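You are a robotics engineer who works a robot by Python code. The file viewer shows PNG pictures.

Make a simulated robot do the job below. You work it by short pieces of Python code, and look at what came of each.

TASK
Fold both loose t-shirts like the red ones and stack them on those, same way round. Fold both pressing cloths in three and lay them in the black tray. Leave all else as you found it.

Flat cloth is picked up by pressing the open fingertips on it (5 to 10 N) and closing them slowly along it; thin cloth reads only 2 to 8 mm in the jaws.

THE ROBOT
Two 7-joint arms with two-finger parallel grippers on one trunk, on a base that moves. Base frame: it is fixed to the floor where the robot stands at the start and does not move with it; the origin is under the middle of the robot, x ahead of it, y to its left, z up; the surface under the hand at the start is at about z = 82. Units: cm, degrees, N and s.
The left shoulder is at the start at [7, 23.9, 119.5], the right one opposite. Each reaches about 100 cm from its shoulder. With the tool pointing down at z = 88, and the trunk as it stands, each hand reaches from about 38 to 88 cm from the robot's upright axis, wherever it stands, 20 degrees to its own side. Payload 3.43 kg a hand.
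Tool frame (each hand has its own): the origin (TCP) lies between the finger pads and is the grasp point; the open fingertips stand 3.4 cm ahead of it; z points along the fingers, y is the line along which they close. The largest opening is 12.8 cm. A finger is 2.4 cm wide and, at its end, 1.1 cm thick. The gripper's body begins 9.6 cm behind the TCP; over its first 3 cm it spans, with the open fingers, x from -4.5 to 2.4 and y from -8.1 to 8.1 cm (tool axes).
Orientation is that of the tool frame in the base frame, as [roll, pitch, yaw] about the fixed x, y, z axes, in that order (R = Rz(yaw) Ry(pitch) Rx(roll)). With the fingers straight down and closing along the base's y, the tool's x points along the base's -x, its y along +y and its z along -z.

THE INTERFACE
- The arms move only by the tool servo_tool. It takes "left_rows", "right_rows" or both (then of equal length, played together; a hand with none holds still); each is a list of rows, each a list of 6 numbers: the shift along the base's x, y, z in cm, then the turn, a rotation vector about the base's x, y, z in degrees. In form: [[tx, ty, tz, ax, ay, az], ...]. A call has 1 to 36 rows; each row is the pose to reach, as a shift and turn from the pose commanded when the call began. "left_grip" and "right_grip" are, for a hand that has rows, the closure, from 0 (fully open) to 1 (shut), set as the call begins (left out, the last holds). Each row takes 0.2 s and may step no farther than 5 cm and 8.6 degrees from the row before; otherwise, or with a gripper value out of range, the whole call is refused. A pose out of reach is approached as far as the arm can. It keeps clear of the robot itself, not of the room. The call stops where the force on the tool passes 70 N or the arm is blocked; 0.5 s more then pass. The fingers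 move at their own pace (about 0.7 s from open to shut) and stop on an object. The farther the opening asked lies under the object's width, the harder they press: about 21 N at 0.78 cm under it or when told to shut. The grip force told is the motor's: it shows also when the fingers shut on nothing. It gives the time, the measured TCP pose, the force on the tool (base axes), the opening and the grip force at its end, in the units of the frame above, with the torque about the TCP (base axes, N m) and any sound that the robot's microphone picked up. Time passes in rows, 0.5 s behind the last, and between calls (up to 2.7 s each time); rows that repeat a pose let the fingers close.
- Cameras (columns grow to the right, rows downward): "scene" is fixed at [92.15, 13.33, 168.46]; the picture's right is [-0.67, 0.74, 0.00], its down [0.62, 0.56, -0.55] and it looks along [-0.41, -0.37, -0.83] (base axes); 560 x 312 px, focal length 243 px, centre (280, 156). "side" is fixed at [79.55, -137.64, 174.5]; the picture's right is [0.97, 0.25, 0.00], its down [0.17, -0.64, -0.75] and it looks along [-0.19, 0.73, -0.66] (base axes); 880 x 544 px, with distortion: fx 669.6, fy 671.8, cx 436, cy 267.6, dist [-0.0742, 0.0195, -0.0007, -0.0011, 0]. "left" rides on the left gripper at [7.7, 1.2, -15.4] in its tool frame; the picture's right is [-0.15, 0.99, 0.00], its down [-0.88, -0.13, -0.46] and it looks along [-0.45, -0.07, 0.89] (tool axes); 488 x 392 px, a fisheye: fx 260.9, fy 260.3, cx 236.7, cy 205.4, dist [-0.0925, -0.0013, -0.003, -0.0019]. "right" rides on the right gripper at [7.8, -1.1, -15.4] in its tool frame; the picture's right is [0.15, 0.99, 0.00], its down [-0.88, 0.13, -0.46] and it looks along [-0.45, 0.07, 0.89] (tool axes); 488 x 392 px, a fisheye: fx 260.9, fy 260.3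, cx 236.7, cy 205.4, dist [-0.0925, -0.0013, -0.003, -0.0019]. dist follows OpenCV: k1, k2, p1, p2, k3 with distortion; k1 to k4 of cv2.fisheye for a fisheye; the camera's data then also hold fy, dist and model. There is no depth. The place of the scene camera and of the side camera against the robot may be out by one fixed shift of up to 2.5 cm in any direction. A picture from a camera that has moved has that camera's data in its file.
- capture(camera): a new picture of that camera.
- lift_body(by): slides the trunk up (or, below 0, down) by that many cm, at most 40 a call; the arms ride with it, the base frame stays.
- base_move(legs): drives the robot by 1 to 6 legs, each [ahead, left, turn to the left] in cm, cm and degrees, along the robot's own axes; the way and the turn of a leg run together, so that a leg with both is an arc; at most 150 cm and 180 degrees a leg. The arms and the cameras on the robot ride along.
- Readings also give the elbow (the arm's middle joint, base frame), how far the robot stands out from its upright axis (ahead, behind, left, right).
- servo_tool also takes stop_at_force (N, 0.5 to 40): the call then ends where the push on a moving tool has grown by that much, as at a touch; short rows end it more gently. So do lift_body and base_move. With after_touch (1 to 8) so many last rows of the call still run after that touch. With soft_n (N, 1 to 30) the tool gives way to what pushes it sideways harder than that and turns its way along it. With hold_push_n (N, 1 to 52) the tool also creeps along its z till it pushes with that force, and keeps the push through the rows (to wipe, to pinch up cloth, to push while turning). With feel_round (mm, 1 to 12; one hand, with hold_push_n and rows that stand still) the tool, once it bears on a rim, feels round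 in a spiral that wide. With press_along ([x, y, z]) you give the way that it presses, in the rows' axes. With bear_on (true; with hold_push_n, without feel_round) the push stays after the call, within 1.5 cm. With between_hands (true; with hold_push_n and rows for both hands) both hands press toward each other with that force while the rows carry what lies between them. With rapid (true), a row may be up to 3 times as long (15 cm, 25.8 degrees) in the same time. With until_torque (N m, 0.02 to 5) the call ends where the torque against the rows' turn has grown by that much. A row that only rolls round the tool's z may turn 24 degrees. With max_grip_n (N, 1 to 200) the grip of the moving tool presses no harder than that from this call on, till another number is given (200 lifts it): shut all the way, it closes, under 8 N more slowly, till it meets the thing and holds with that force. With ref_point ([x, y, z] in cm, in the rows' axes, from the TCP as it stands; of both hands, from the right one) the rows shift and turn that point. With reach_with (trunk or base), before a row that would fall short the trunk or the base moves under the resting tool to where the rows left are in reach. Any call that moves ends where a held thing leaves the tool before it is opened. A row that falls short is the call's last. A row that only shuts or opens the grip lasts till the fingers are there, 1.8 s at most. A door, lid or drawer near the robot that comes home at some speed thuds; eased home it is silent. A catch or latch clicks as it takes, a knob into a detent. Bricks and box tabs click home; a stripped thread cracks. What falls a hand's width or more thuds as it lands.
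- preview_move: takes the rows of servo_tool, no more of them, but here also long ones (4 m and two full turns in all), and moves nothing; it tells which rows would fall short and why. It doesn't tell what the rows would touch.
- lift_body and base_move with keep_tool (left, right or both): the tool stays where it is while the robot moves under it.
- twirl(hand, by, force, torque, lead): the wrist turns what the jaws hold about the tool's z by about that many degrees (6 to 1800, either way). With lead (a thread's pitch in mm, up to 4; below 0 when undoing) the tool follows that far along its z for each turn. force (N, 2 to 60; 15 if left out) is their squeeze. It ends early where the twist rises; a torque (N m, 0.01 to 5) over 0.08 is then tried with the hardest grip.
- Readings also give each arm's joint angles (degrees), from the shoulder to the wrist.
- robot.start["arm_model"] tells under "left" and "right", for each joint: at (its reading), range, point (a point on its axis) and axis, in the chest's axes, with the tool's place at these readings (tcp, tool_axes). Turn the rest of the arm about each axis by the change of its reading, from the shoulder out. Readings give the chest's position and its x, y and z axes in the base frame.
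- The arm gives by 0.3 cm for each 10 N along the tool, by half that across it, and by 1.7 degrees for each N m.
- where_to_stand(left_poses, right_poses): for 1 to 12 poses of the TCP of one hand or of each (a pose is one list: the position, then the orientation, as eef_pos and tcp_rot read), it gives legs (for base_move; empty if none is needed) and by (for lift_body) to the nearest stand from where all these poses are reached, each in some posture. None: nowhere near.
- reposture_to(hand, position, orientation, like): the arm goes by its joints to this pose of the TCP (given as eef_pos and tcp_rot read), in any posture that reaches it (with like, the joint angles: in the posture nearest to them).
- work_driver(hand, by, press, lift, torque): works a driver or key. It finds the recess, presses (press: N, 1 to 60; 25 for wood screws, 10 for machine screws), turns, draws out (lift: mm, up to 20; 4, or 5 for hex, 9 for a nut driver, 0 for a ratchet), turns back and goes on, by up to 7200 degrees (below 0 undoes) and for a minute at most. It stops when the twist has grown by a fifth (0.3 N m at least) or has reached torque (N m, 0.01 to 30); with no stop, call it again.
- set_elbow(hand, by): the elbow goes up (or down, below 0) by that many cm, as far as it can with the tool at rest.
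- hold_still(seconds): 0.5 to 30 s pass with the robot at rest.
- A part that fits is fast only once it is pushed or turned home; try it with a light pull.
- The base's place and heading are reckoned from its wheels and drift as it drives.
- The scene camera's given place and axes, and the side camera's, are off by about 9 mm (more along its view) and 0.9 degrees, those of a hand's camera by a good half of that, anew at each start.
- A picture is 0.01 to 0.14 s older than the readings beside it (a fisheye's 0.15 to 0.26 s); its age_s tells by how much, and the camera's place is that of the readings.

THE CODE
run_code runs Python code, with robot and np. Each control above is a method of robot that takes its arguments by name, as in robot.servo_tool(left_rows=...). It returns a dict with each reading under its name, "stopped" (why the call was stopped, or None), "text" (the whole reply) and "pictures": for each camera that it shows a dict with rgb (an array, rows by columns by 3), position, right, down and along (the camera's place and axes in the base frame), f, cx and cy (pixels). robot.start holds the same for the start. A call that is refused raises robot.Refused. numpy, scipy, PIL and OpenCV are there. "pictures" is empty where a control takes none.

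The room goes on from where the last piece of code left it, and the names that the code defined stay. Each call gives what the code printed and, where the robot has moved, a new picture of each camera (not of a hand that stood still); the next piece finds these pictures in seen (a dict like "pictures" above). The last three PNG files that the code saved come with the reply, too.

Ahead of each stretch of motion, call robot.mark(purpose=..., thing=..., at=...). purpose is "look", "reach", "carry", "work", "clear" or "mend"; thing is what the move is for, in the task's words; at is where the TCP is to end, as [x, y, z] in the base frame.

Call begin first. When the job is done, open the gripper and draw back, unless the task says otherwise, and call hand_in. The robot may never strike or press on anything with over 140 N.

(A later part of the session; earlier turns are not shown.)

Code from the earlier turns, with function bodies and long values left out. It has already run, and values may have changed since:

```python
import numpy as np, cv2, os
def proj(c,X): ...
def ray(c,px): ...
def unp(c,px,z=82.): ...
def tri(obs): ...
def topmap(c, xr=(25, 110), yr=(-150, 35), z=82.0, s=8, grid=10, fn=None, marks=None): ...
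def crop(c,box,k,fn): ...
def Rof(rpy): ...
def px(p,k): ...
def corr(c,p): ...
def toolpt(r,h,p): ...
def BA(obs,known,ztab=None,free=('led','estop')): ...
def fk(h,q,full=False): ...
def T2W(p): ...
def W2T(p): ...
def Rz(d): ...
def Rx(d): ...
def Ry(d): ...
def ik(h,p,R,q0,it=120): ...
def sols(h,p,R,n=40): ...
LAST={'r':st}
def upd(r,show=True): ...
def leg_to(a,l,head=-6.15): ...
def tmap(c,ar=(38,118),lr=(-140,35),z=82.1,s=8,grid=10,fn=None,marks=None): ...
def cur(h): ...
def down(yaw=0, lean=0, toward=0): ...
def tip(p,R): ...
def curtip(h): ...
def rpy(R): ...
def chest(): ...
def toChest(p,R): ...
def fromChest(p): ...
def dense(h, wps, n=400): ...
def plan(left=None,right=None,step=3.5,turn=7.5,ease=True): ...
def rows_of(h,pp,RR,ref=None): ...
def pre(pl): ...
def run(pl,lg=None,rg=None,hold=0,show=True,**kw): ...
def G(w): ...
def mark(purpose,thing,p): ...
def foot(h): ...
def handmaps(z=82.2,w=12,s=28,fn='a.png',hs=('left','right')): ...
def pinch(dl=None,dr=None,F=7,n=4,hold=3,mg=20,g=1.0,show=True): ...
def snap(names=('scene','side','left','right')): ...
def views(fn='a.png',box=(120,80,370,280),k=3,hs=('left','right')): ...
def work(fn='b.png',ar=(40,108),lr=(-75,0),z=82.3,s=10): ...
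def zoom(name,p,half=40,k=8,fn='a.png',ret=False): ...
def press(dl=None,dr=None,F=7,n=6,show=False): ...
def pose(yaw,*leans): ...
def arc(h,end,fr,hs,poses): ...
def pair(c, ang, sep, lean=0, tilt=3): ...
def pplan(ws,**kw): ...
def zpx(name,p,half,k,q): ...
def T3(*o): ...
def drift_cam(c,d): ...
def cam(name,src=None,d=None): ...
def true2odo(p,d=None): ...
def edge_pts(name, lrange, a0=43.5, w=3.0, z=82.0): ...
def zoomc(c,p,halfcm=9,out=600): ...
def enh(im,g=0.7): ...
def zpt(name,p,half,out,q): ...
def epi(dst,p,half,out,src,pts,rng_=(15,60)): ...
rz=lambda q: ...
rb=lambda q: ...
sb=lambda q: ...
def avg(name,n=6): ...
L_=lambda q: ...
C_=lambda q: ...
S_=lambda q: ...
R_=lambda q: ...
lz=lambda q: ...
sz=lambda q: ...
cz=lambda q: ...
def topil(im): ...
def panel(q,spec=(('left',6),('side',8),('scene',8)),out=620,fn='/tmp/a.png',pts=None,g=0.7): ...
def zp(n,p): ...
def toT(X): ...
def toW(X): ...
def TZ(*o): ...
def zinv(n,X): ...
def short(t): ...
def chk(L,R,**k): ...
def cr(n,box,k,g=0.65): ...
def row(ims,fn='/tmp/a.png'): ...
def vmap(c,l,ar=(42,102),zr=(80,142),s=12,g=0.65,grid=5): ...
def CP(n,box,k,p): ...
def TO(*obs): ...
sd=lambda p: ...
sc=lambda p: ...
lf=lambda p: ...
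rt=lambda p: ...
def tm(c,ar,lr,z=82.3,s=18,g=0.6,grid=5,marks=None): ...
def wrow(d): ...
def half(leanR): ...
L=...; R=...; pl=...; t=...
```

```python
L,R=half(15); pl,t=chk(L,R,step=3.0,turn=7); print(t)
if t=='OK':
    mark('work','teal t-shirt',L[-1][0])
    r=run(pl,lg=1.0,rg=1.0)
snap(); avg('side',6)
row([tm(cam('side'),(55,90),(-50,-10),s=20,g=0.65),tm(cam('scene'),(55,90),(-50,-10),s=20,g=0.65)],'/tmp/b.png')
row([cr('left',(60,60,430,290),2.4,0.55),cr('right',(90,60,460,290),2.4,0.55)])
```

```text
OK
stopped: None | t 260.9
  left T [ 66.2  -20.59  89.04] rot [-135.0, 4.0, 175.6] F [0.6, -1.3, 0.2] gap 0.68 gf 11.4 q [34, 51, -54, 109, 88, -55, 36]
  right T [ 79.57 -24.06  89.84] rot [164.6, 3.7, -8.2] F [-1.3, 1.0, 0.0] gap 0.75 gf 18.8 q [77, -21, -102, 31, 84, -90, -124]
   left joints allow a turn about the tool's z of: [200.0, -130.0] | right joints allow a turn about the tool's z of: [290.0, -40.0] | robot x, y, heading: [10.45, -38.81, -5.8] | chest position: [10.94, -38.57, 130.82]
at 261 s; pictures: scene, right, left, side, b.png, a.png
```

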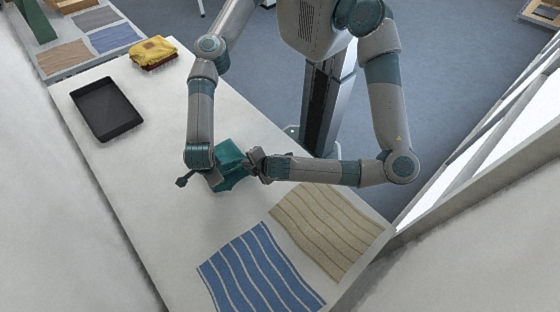

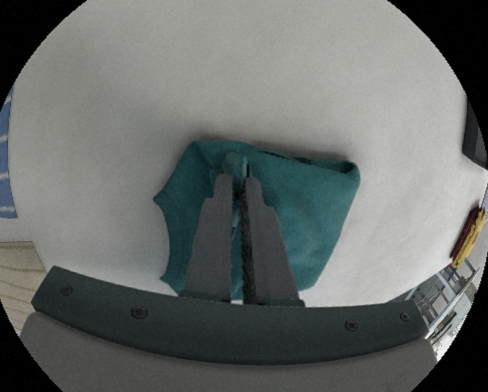

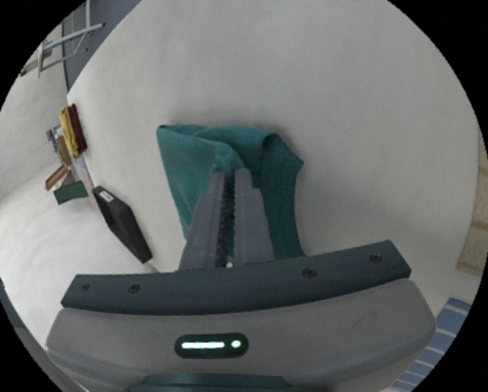

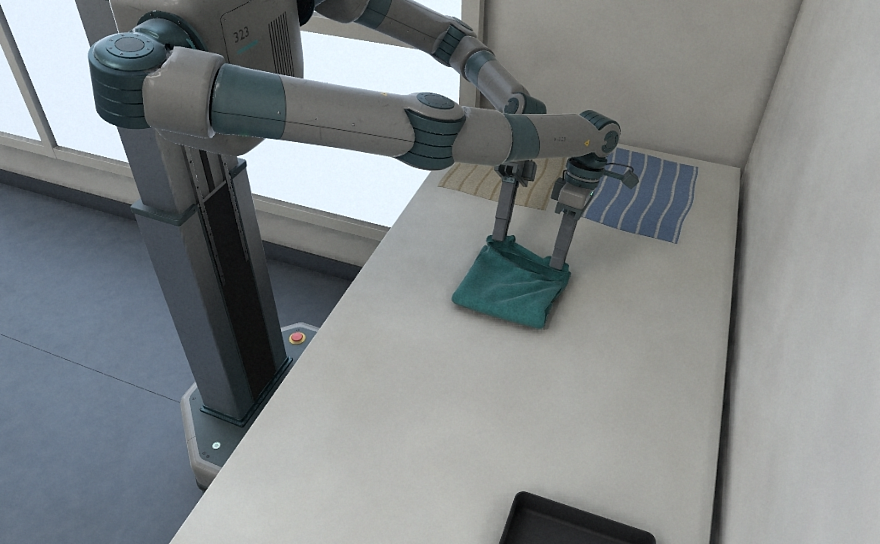

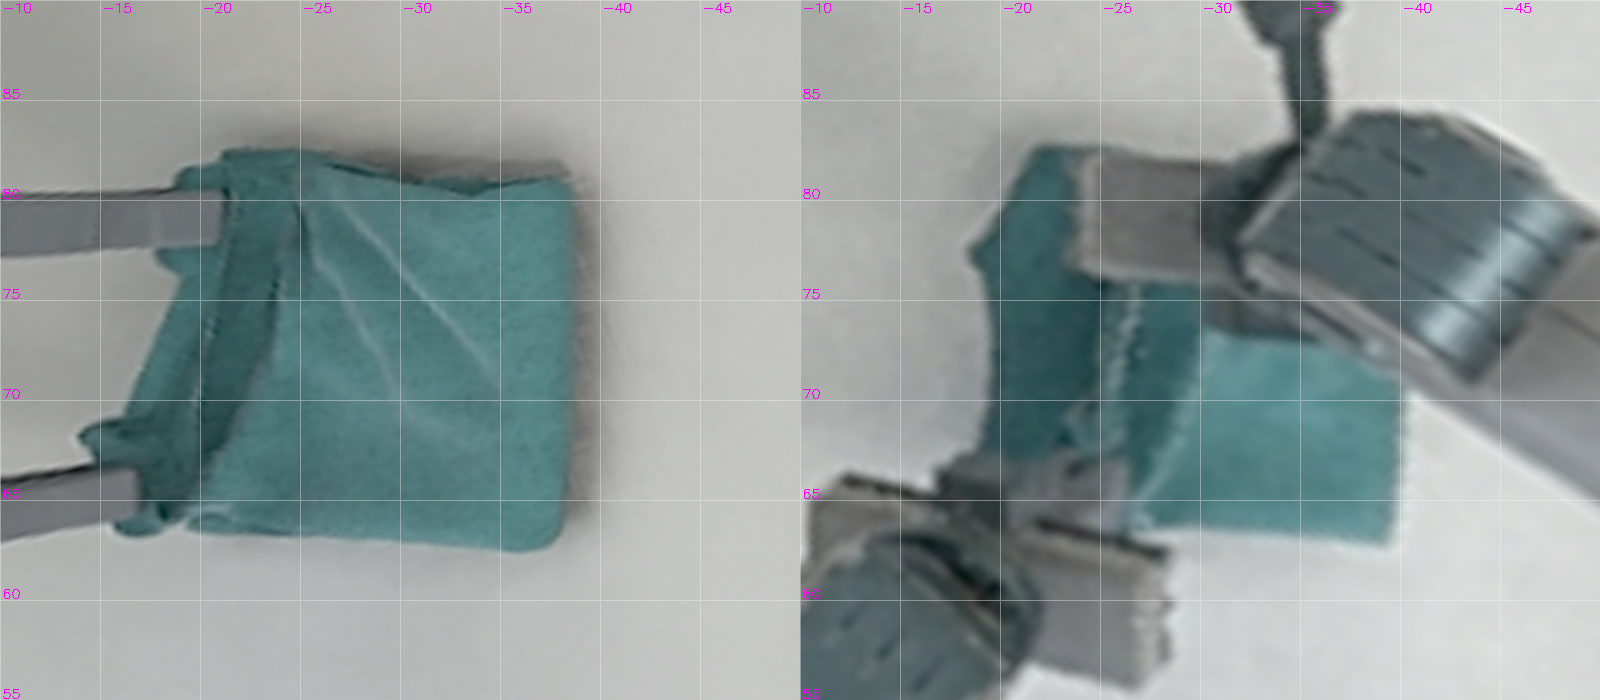

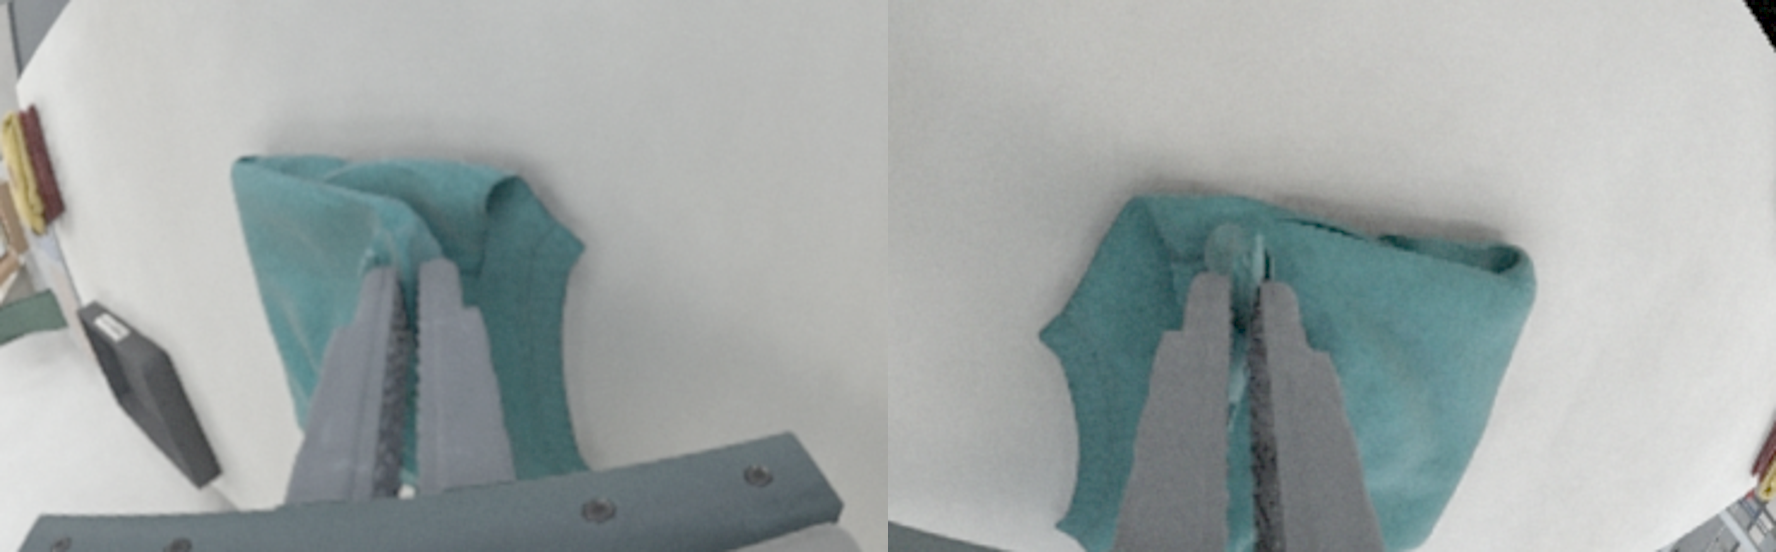

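```python
x=pair((72,-37.6,88),-90,12.5,0,4)
print(x)
print(pair((72,-37.6,88),0,12.5,20,4))
print(pose(-180,(4,0)),pose(0,(4,180)))
```

```text
((array([ 72.  , -43.85,  88.  ]), array([[ 2.22044605e-16, -1.00000000e+00,  0.00000000e+00],
       [-9.97564050e-01, -2.21503715e-16,  6.97564737e-02],
       [-6.97564737e-02, -1.54890487e-17, -9.97564050e-01]])), (array([ 72.  , -31.35,  88.  ]), array([[-2.22342923e-16,  1.00000000e+00, -8.54270423e-18],
       [ 9.97564050e-01,  2.21205398e-16, -6.97564737e-02],
       [-6.97564737e-02, -2.40317529e-17, -9.97564050e-01]])))
((array([ 78.25, -37.6 ,  88.  ]), array([[ 9.97564050e-01,  1.29010997e-16, -6.97564737e-02],
       [-2.38581191e-02, -9.39692621e-01, -3.41186999e-01],
       [-6.55496436e-02,  3.42020143e-01, -9.37403577e-01]])), (array([ 65.75, -37.6 ,  88.  ]), array([[-9.97564050e-01, -6.84463439e-18,  6.97564737e-02],
       [-2.38581191e-02,  9.39692621e-01, -3.41186999e-01],
       [-6.55496436e-02, -3.42020143e-01, -9.37403577e-01]])))
[[ 9.97564050e-01  1.21625473e-16 -6.97564737e-02]
 [ 1.23005569e-16 -1.00000000e+00  1.54890487e-17]
 [-6.97564737e-02 -2.40317529e-17 -9.97564050e-01]] [[-9.97564050e-01  5.40889498e-19  6.97564737e-02]
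 [-5.40889498e-19  1.00000000e+00 -1.54890487e-17]
 [-6.97564737e-02 -1.54890487e-17 -9.97564050e-01]]
at 261 s; pictures: none, as the robot has not moved
```

```python
L=[((66.5,-21.0,86.8),pose(-2,(4,180),(38,90))),((66.5,-18.2,87.0),pose(-2,(4,180),(24,90)))]
R=[((79.4,-23.0,86.6),pose(179,(3,0),(10,90))),((79.4,-20.2,86.8),pose(179,(2,0),(4,90)))]
for c_,ang,sep in (((72.5,-22,92),155,14),((72,-30,94),95,17),((72,-36,92),35,14.5),((71.9,-37.4,87.0),-2,12.4)):
    a_,b_=pair(c_,ang,sep,0,4); L.append(a_); R.append(b_)
pl,t=chk(L,R,step=3.0,turn=8.3); print(t, len(pl['left']) if isinstance(pl,dict) else type(pl))
```

```text
[('left', 'row 27, 28', 'row 27: the arm would meet the other arm', '0.3', '159.0'), ('right', 'row 27, 28', 'row 27: the arm would meet the other arm', '0.4', '161.0')] 2
at 261 s; pictures: scene, side
```

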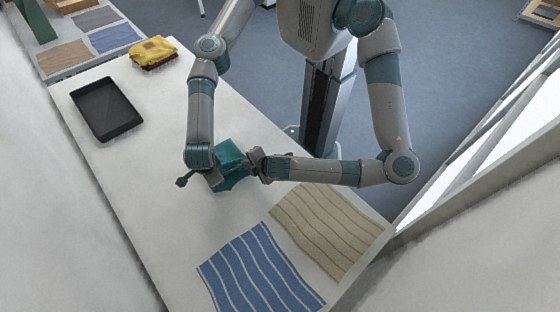

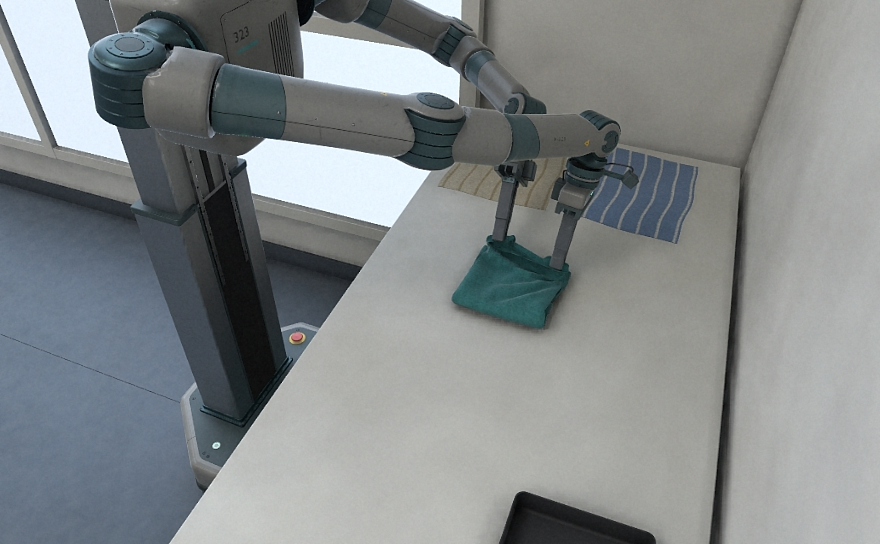

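```python
L2=L[:2];R2=R[:2]
def swing(sepE,tiltE,ze=87.0,lc=-37.4):
    L=list(L2);R=list(R2)
    for c_,ang,sep,tl in (((72.5,-22,92),155,14,4),((72,-30,94),95,17,4),((72,-36,92),35,15.5,tiltE),((71.9,lc,ze),-2,sepE,tiltE)):
        a_,b_=pair(c_,ang,sep,0,tl); L.append(a_); R.append(b_)
    return L,R
for s_,tl in ((13,4),(12.6,5.5),(13,6),(13,8)):
    L,R=swing(s_,tl)
    a_,b_=pair((71.9,-37.4,83),-2,s_,0,tl)
    pl,t=chk(L+[a_],R+[b_],step=3.0,turn=8.3); print(s_,tl,t)
```

```text
13 4 [('left', 'row 27, 28, 29', 'row 27: the arm would meet the other arm', '0.4', '49.0'), ('right', 'row 26, 27, 28, 29', 'row 26: joint 3, 7 at its end (1 is at the shoulder)', '0.3', '78.0')]
12.6 5.5 [('right', 'row 26, 27, 28, 29', 'row 26: joint 7 at its end (1 is at the shoulder)', '0.3', '75.0')]
13 6 [('right', 'row 26, 27, 28, 29', 'row 26: joint 3, 7 at its end (1 is at the shoulder)', '0.3', '75.0')]
13 8 [('right', 'row 26, 27, 28, 29', 'row 26: joint 3, 7 at its end (1 is at the shoulder)', '0.3', '73.0')]
at 261 s; pictures: scene, side
```

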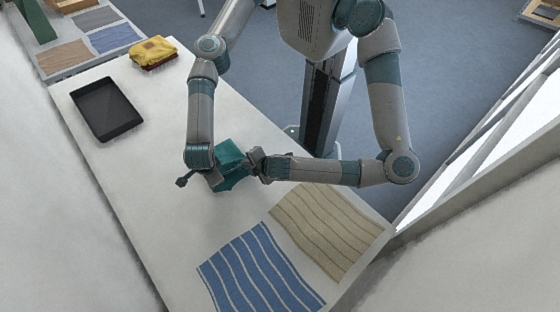

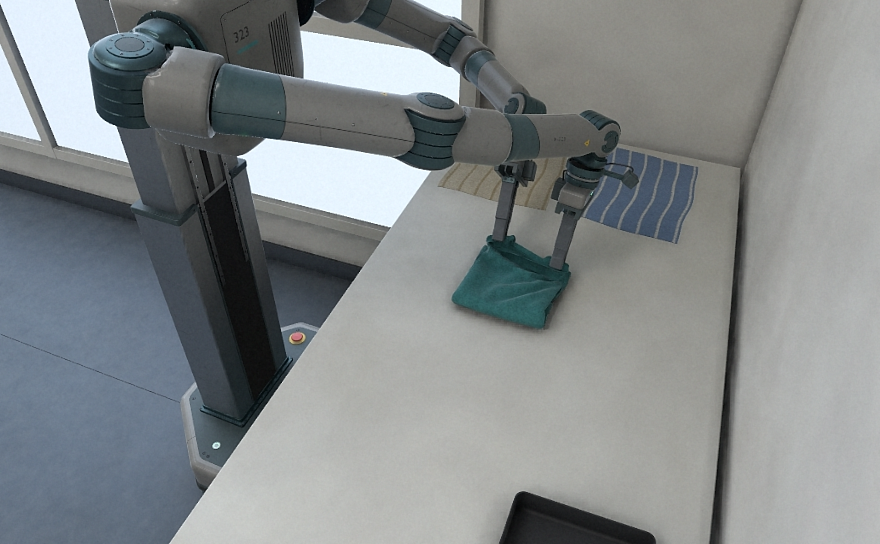

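```python
L=list(L2);R=list(R2)
for c_,ang,sep,tl in (((72.5,-22,92),155,14,4),((72,-30,94),95,17,4),((72,-35.5,92),42,15.5,4),((71.9,-37.4,88),8,12.8,4)):
    a_,b_=pair(c_,ang,sep,0,tl); L.append(a_); R.append(b_)
pl,t=chk(L,R,step=3.0,turn=8.3); print(t)
if t=='OK':
    mark('reach','teal t-shirt',L[-1][0])
    r=run(pl,lg=G(2.8),rg=G(2.8))
snap(); avg('side',6)
row([tm(cam('side'),(55,90),(-50,-10),z=83,s=20,g=0.65),tm(cam('scene'),(55,90),(-50,-10),z=83,s=20,g=0.65)],'/tmp/b.png')
row([tm(cam('left'),(55,90),(-50,-10),z=83.3,s=20,g=0.55),tm(cam('right'),(55,90),(-50,-10),z=83.3,s=20,g=0.55)],'/tmp/a.png')
```

```text
OK
stopped: None | t 267.7
  left T [ 78.51 -36.46  91.38] rot [179.6, 4.2, 1.7] F [0.6, -0.2, -0.1] gap 2.77 gf 0.1 q [72, 12, -85, 76, 77, -88, -109]
  right T [ 65.36 -38.31  91.37] rot [179.9, 3.6, -178.1] F [0.1, -0.1, -0.2] gap 2.85 gf 0.1 q [75, 19, -97, 109, 69, -84, 85]
   left joints allow a turn about the tool's z of: [60.0, -300.0] | right joints allow a turn about the tool's z of: [100.0, -260.0] | robot x, y, heading: [10.45, -38.81, -5.8] | chest position: [11.0, -38.87, 130.8]
at 268 s; pictures: scene, right, left, side, b.png, a.png
```

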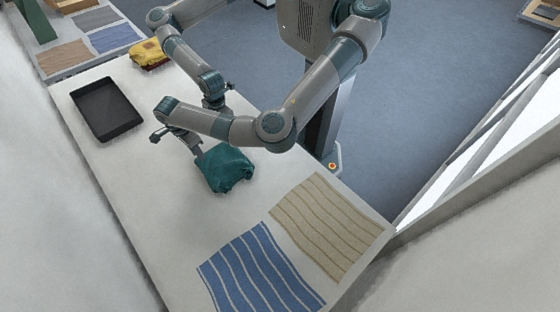

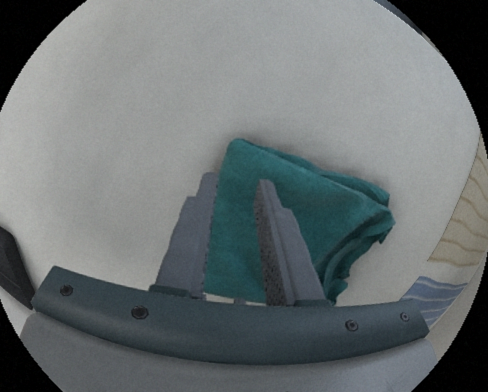

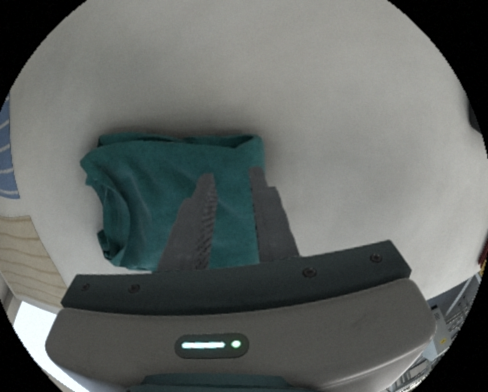

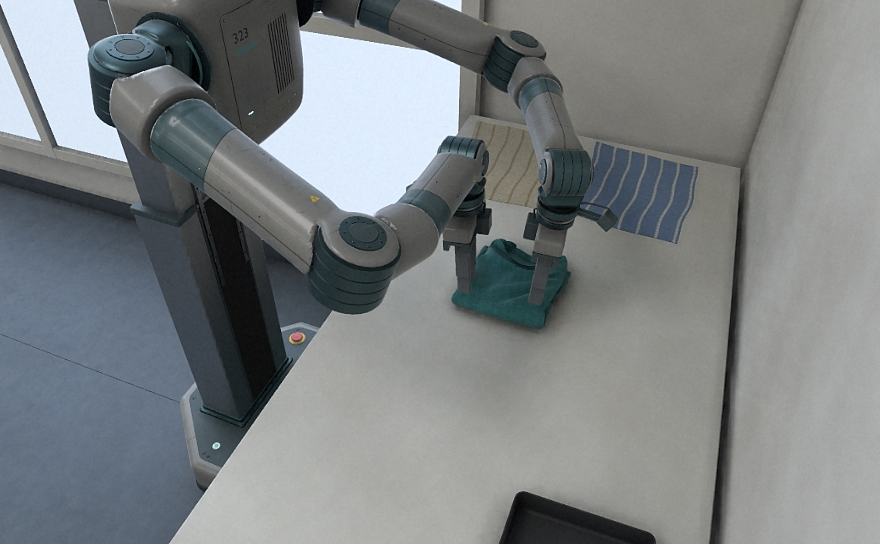

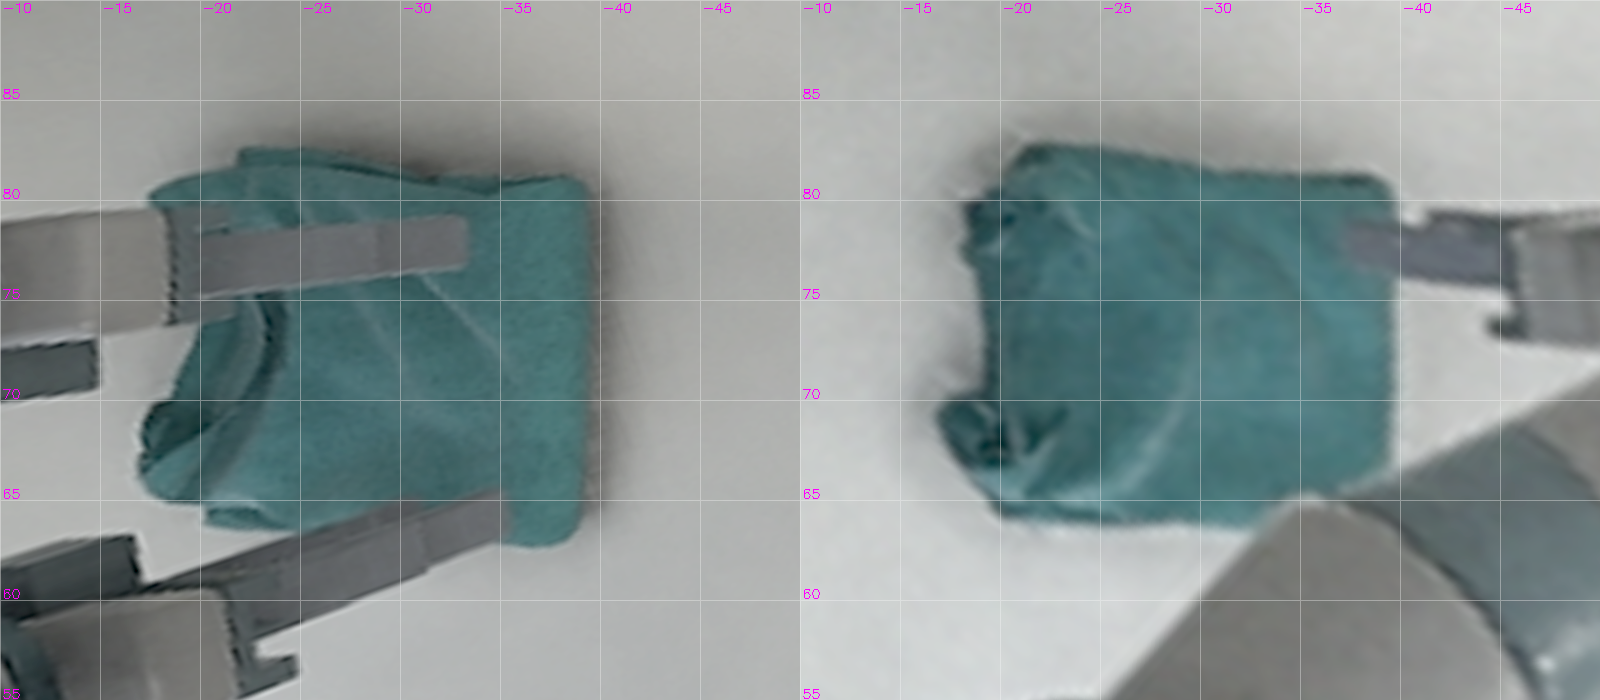

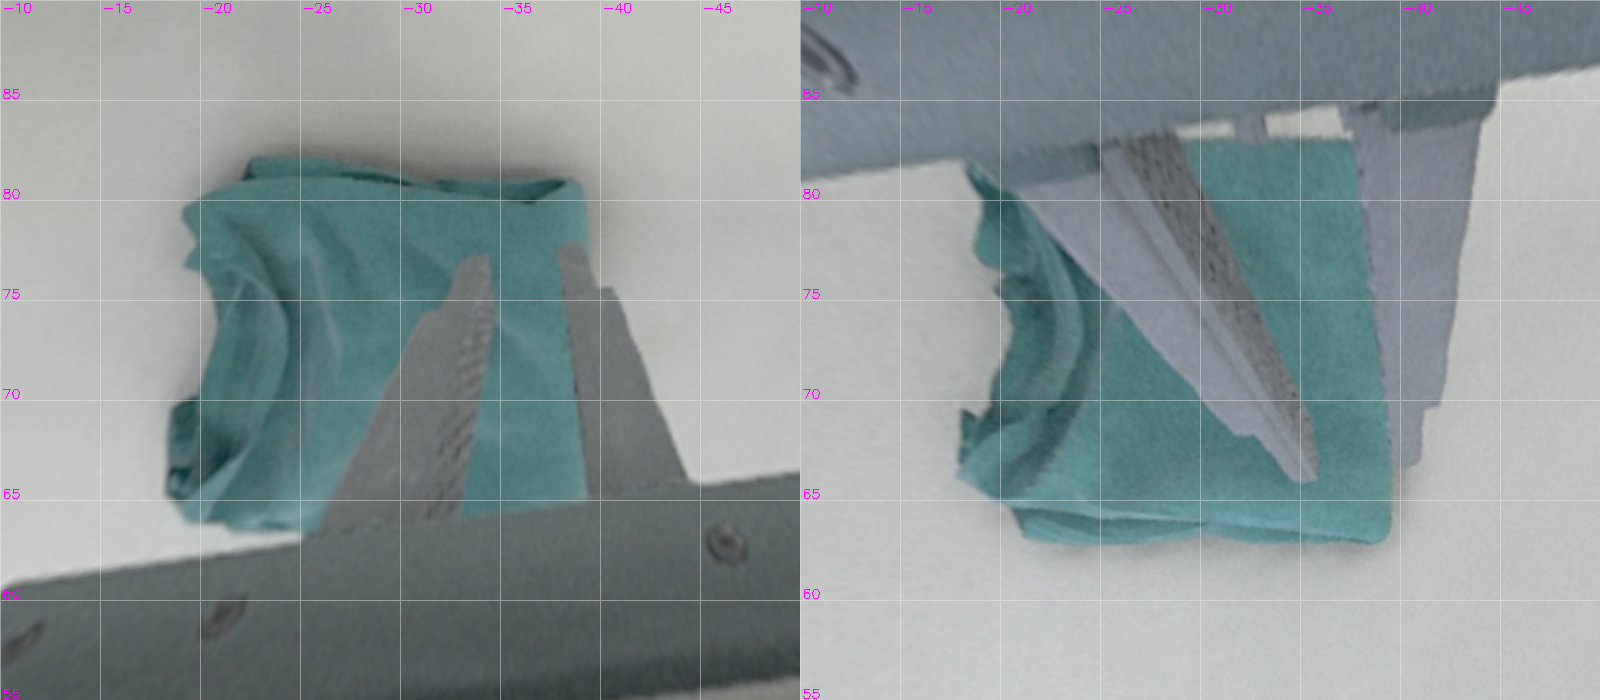

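```python
a_,b_=pair((71.85,-37.7,84.4),0,12.6,0,4.5)
pl,t=chk([a_],[b_],step=1.3,turn=4); print(t)
if t=='OK':
    mark('reach','teal t-shirt',(78.1,-37.7,83))
    r=run(pl,lg=G(4.0),rg=G(4.0),show=False)
    r=press((0,0,0),(0,0,0),F=6,n=9,show=True)
snap(); handmaps(z=83,w=8,s=40,fn='/tmp/a.png')
```

```text
OK
stopped: None | t 271.0
  left T [ 78.35 -37.71  86.54] rot [-179.6, 4.6, -5.9] F [0.6, -0.4, 2.9] gap 3.98 gf 0.1 q [69, 9, -88, 70, 74, -85, -118]
  right T [ 65.3  -37.68  86.93] rot [179.9, 4.7, 173.9] F [0.1, 0.1, 0.4] gap 3.94 gf 0.2 q [70, 18, -98, 106, 63, -82, 92]
   left joints allow a turn about the tool's z of: [50.0, -310.0] | right joints allow a turn about the tool's z of: [110.0, -280.0] | robot x, y, heading: [10.45, -38.81, -5.8] | chest position: [10.95, -38.88, 130.81]
at 271 s; pictures: scene, right, left, side, a.png
```

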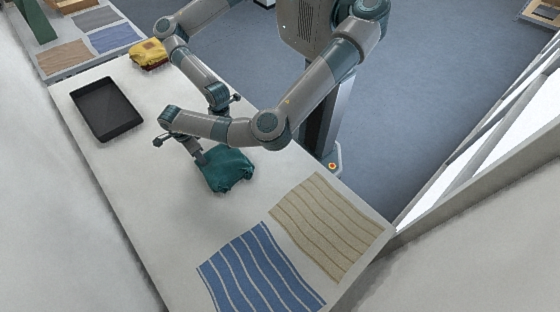

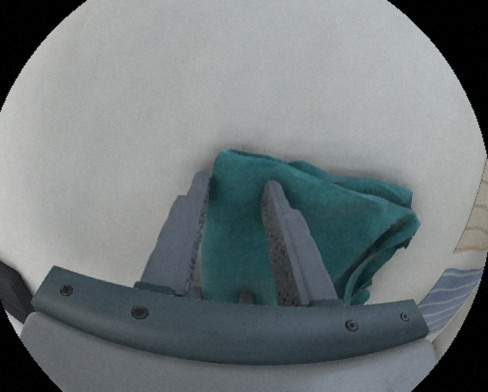

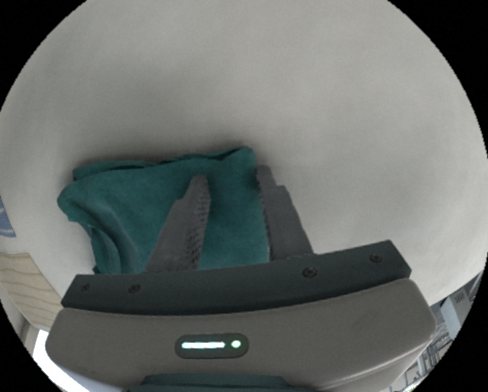

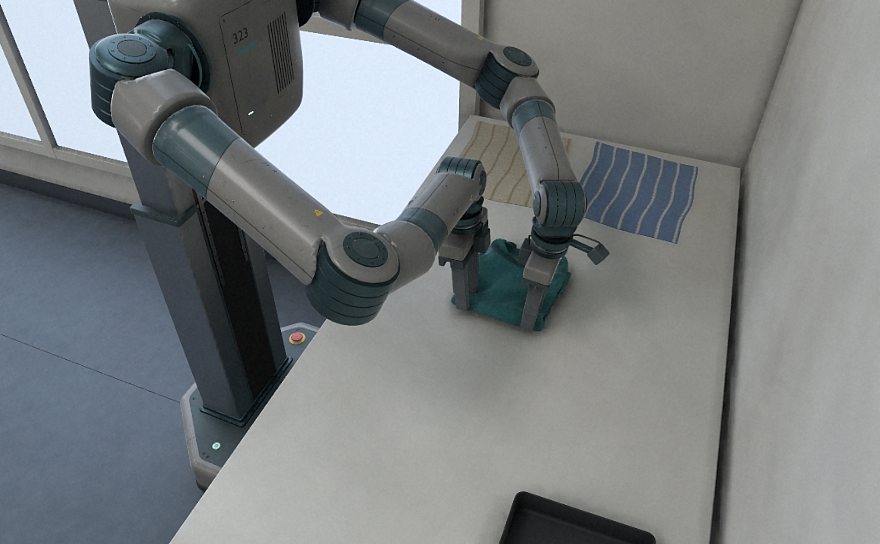

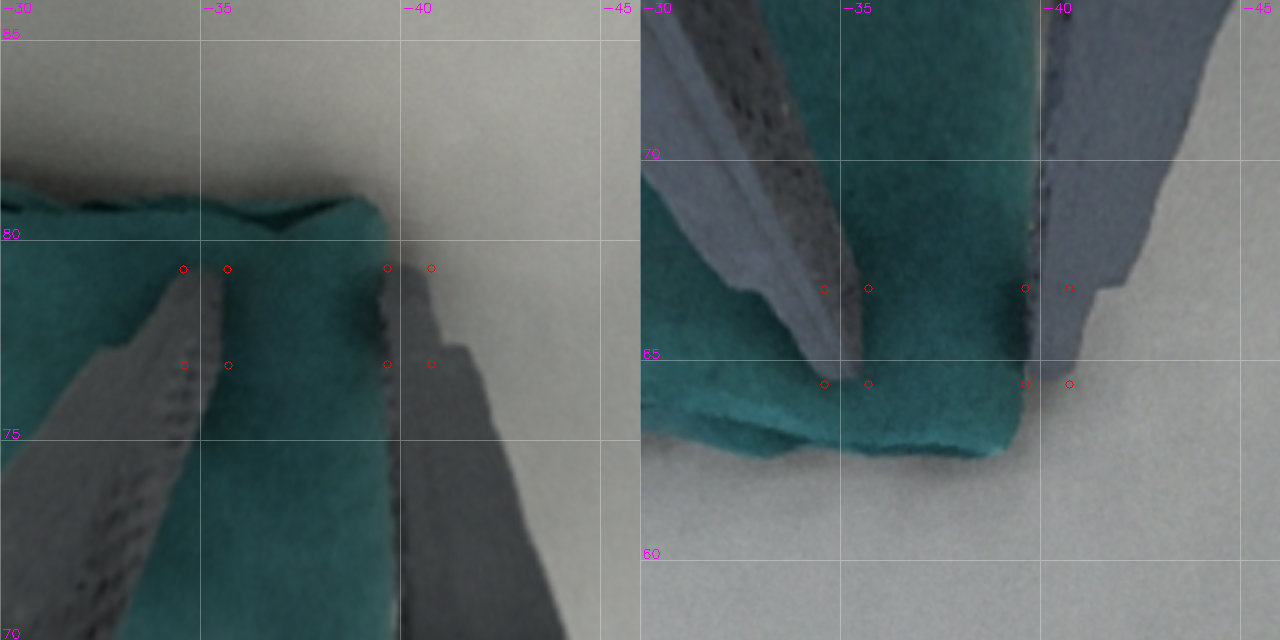

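```python
r=press((0,0,0),(0,0,0),F=7,n=4,show=True)
r=pinch((0,1.0,0),(0,1.0,0),F=6,n=4,hold=3,mg=200)
snap(); views('/tmp/a.png',box=(40,80,440,280),k=2)
```

```text
stopped: None | t 272.1
  left T [ 78.37 -37.78  86.35] rot [-179.5, 4.5, -5.9] F [0.7, 0.3, 5.8] gap 4.0 gf 0.3 q [69, 8, -88, 70, 74, -85, -118]
  right T [ 65.34 -37.66  86.47] rot [179.7, 4.7, 173.9] F [0.0, -0.7, 5.3] gap 3.93 gf 0.2 q [70, 18, -98, 106, 63, -82, 92]
   left joints allow a turn about the tool's z of: [50.0, -310.0] | right joints allow a turn about the tool's z of: [110.0, -280.0] | robot x, y, heading: [10.45, -38.81, -5.8] | chest position: [10.87, -38.89, 130.82]
stopped: None | t 273.7
  left T [ 78.33 -36.89  86.41] rot [-179.9, 4.2, -6.1] F [-0.3, -2.1, 6.6] gap 0.75 gf 16.2 q [69, 10, -87, 71, 74, -84, -118]
  right T [ 65.36 -36.75  86.57] rot [-179.9, 5.0, 173.6] F [-0.3, -1.8, 6.4] gap 0.85 gf 20.8 q [70, 16, -98, 105, 62, -83, 93]
   left joints allow a turn about the tool's z of: [50.0, -310.0] | right joints allow a turn about the tool's z of: [110.0, -280.0] | robot x, y, heading: [10.45, -38.81, -5.8] | chest position: [10.85, -38.91, 130.81]
at 274 s; pictures: scene, right, left, side, a.png
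```

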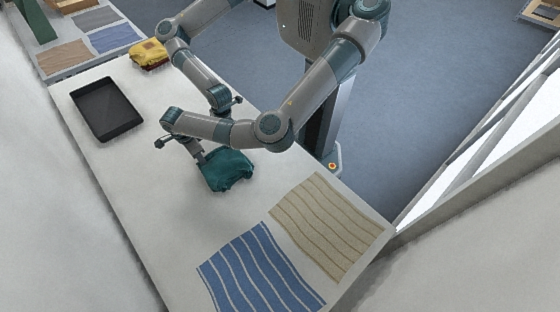

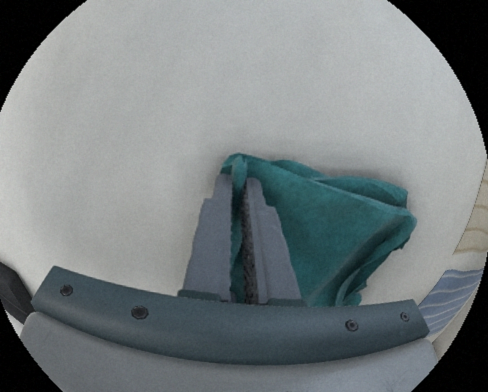

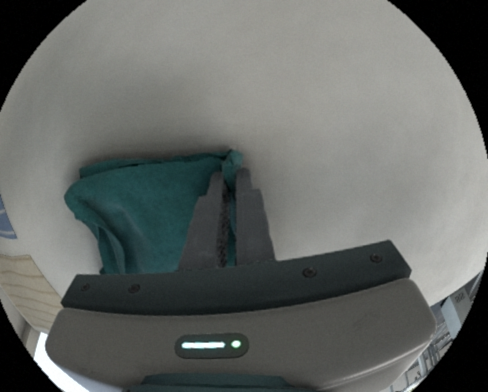

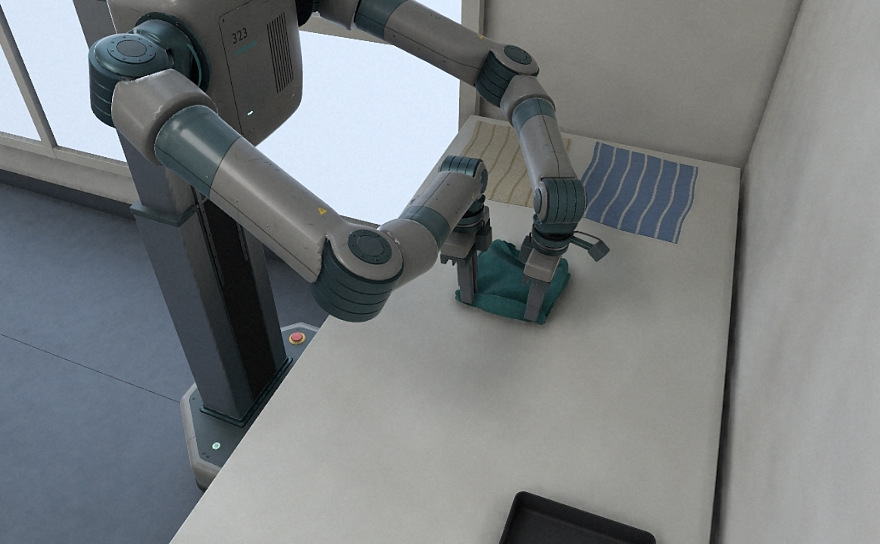

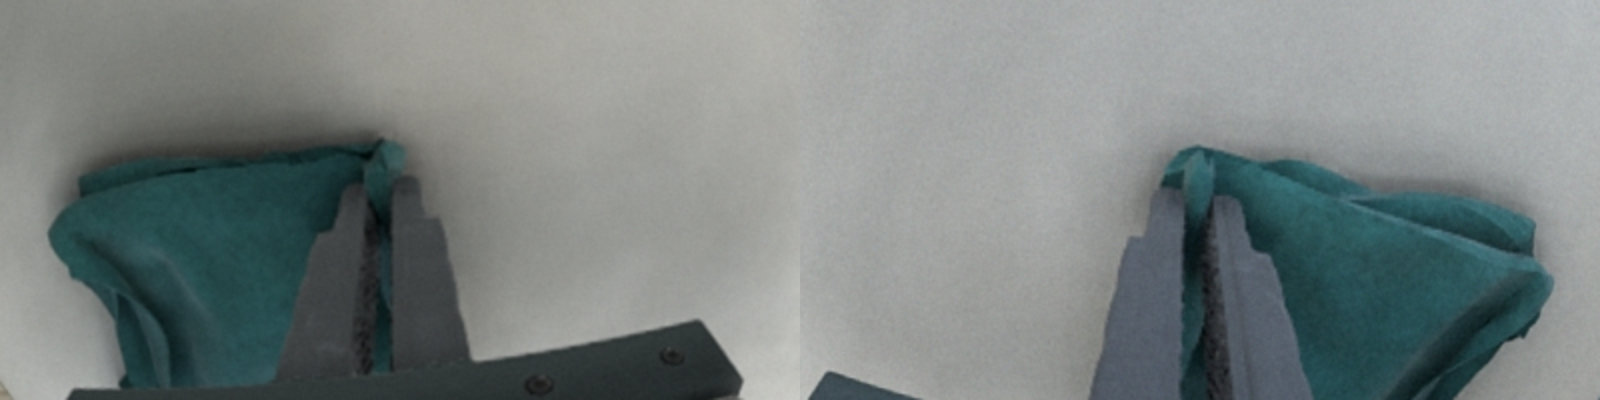

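```python
L=[];R=[]
for c_,ang,ln_ in (((71.85,-35.3,88),0,0),((71.85,-30.5,98),0,0),((72.5,-29,107),8,0),((78,-38,114),48,10),((86,-50,116),90,20)):
    a_,b_=pair(c_,ang,12.6,ln_,4.5); L.append(a_); R.append(b_)
pl,t=chk(L,R,step=3.0,turn=6.5); print(t)
if t=='OK':
    mark('carry','teal t-shirt',L[-1][0])
    r=run(pl,lg=1.0,rg=1.0,hold=1)
snap()
row([cr('side',(440,100,700,340),3,0.6),cr('scene',(70,40,270,200),4.5,0.6)])
print(leg_to(-1,-102))
```

```text
OK
stopped: None | t 280.0
  left T [ 84.81 -43.19 118.95] rot [160.0, 4.5, 82.0] F [-1.4, -0.6, -0.7] gap 0.66 gf 14.4 q [91, 8, -75, 82, 71, -94, -20]
  right T [ 84.89 -56.44 118.97] rot [-160.0, 4.0, -94.7] F [-0.2, 1.5, -0.3] gap 0.76 gf 19.0 q [96, 38, -83, 98, 81, -86, -31]
   left joints allow a turn about the tool's z of: [150.0, -200.0] | right joints allow a turn about the tool's z of: [210.0, -140.0] | robot x, y, heading: [10.45, -38.81, -5.8] | chest position: [11.01, -39.0, 130.72]
[-15.744698018861198, -64.48519663435167, -0.35000000000000053]
at 280 s; pictures: scene, right, left, side, a.png
```

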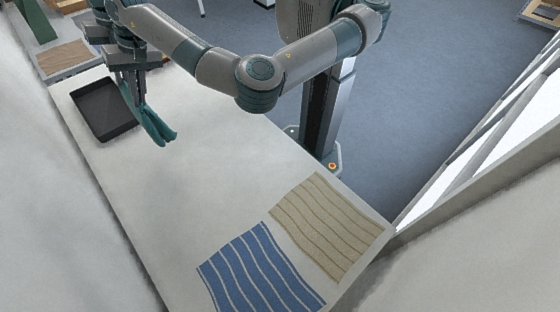

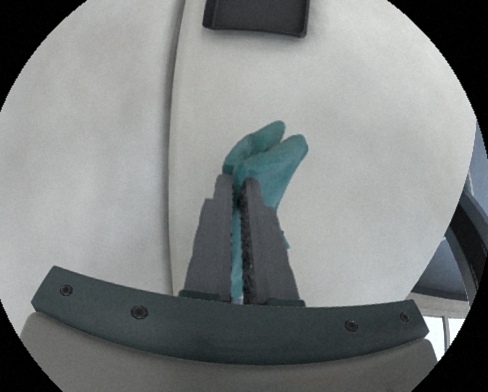

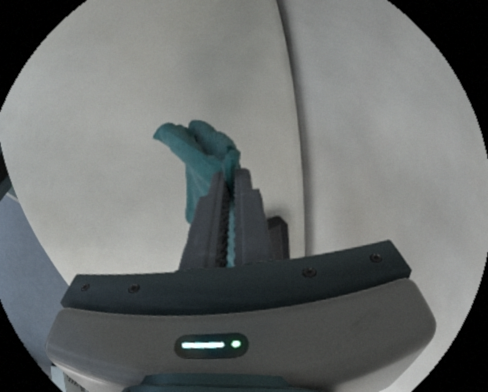

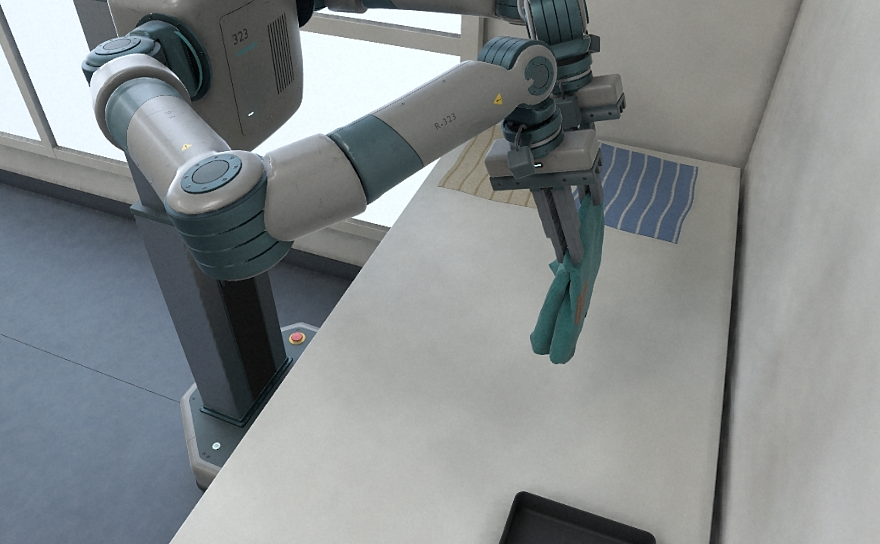

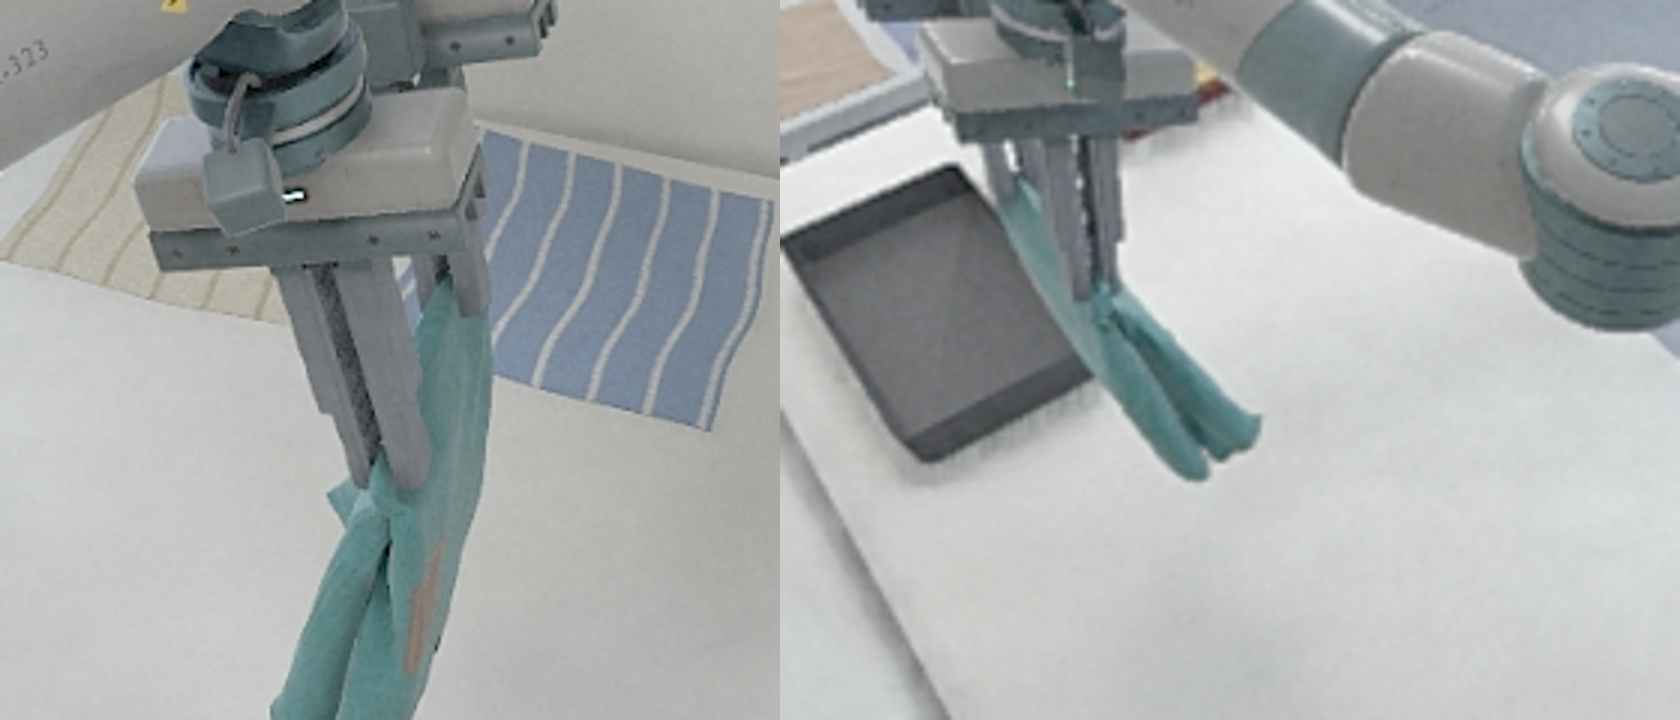

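```python
print('bottom front',TO(CP('side',(0,0),1,(563,363)),CP('scene',(0,0),1,(163,146))))
print([ln for ln in LAST['r']['text'].split('\n') if 'stands' in ln or 'elbow' in ln])
mark('carry','teal t-shirt',(70.5,-108,116))
r=upd(robot.base_move(legs=[leg_to(-1,-102)]))
snap()
row([cr('side',(0,200,880,544),1.2,0.7),cr('scene',(60,0,300,130),3.4,0.6)])
```

```text
bottom front (array([ 87. , -50. ,  87.8]), [[0.4, 0.1], [0.2, -0.1]])
['left_elbow: [62.7, -17.5, 132.7]', 'right_elbow: [47.6, -90.9, 135.1]', 'stands out: [73.0, 30.0, 34.0, 56.0]']
stopped: None | t 284.1
  left T [  68.93 -106.25  118.97] rot [159.9, 4.4, 81.8] F [-1.5, -0.1, -0.8] gap 0.66 gf 14.4 q [92, 8, -75, 82, 71, -94, -20]
  right T [  68.93 -119.49  118.93] rot [-159.9, 4.0, -95.0] F [0.4, 1.2, -0.4] gap 0.76 gf 18.6 q [96, 38, -83, 98, 81, -86, -31]
   robot x, y, heading: [-12.27, -99.77, -6.0] | chest position: [-11.46, -99.68, 130.72]
at 284 s; pictures: scene, right, left, side, a.png
```

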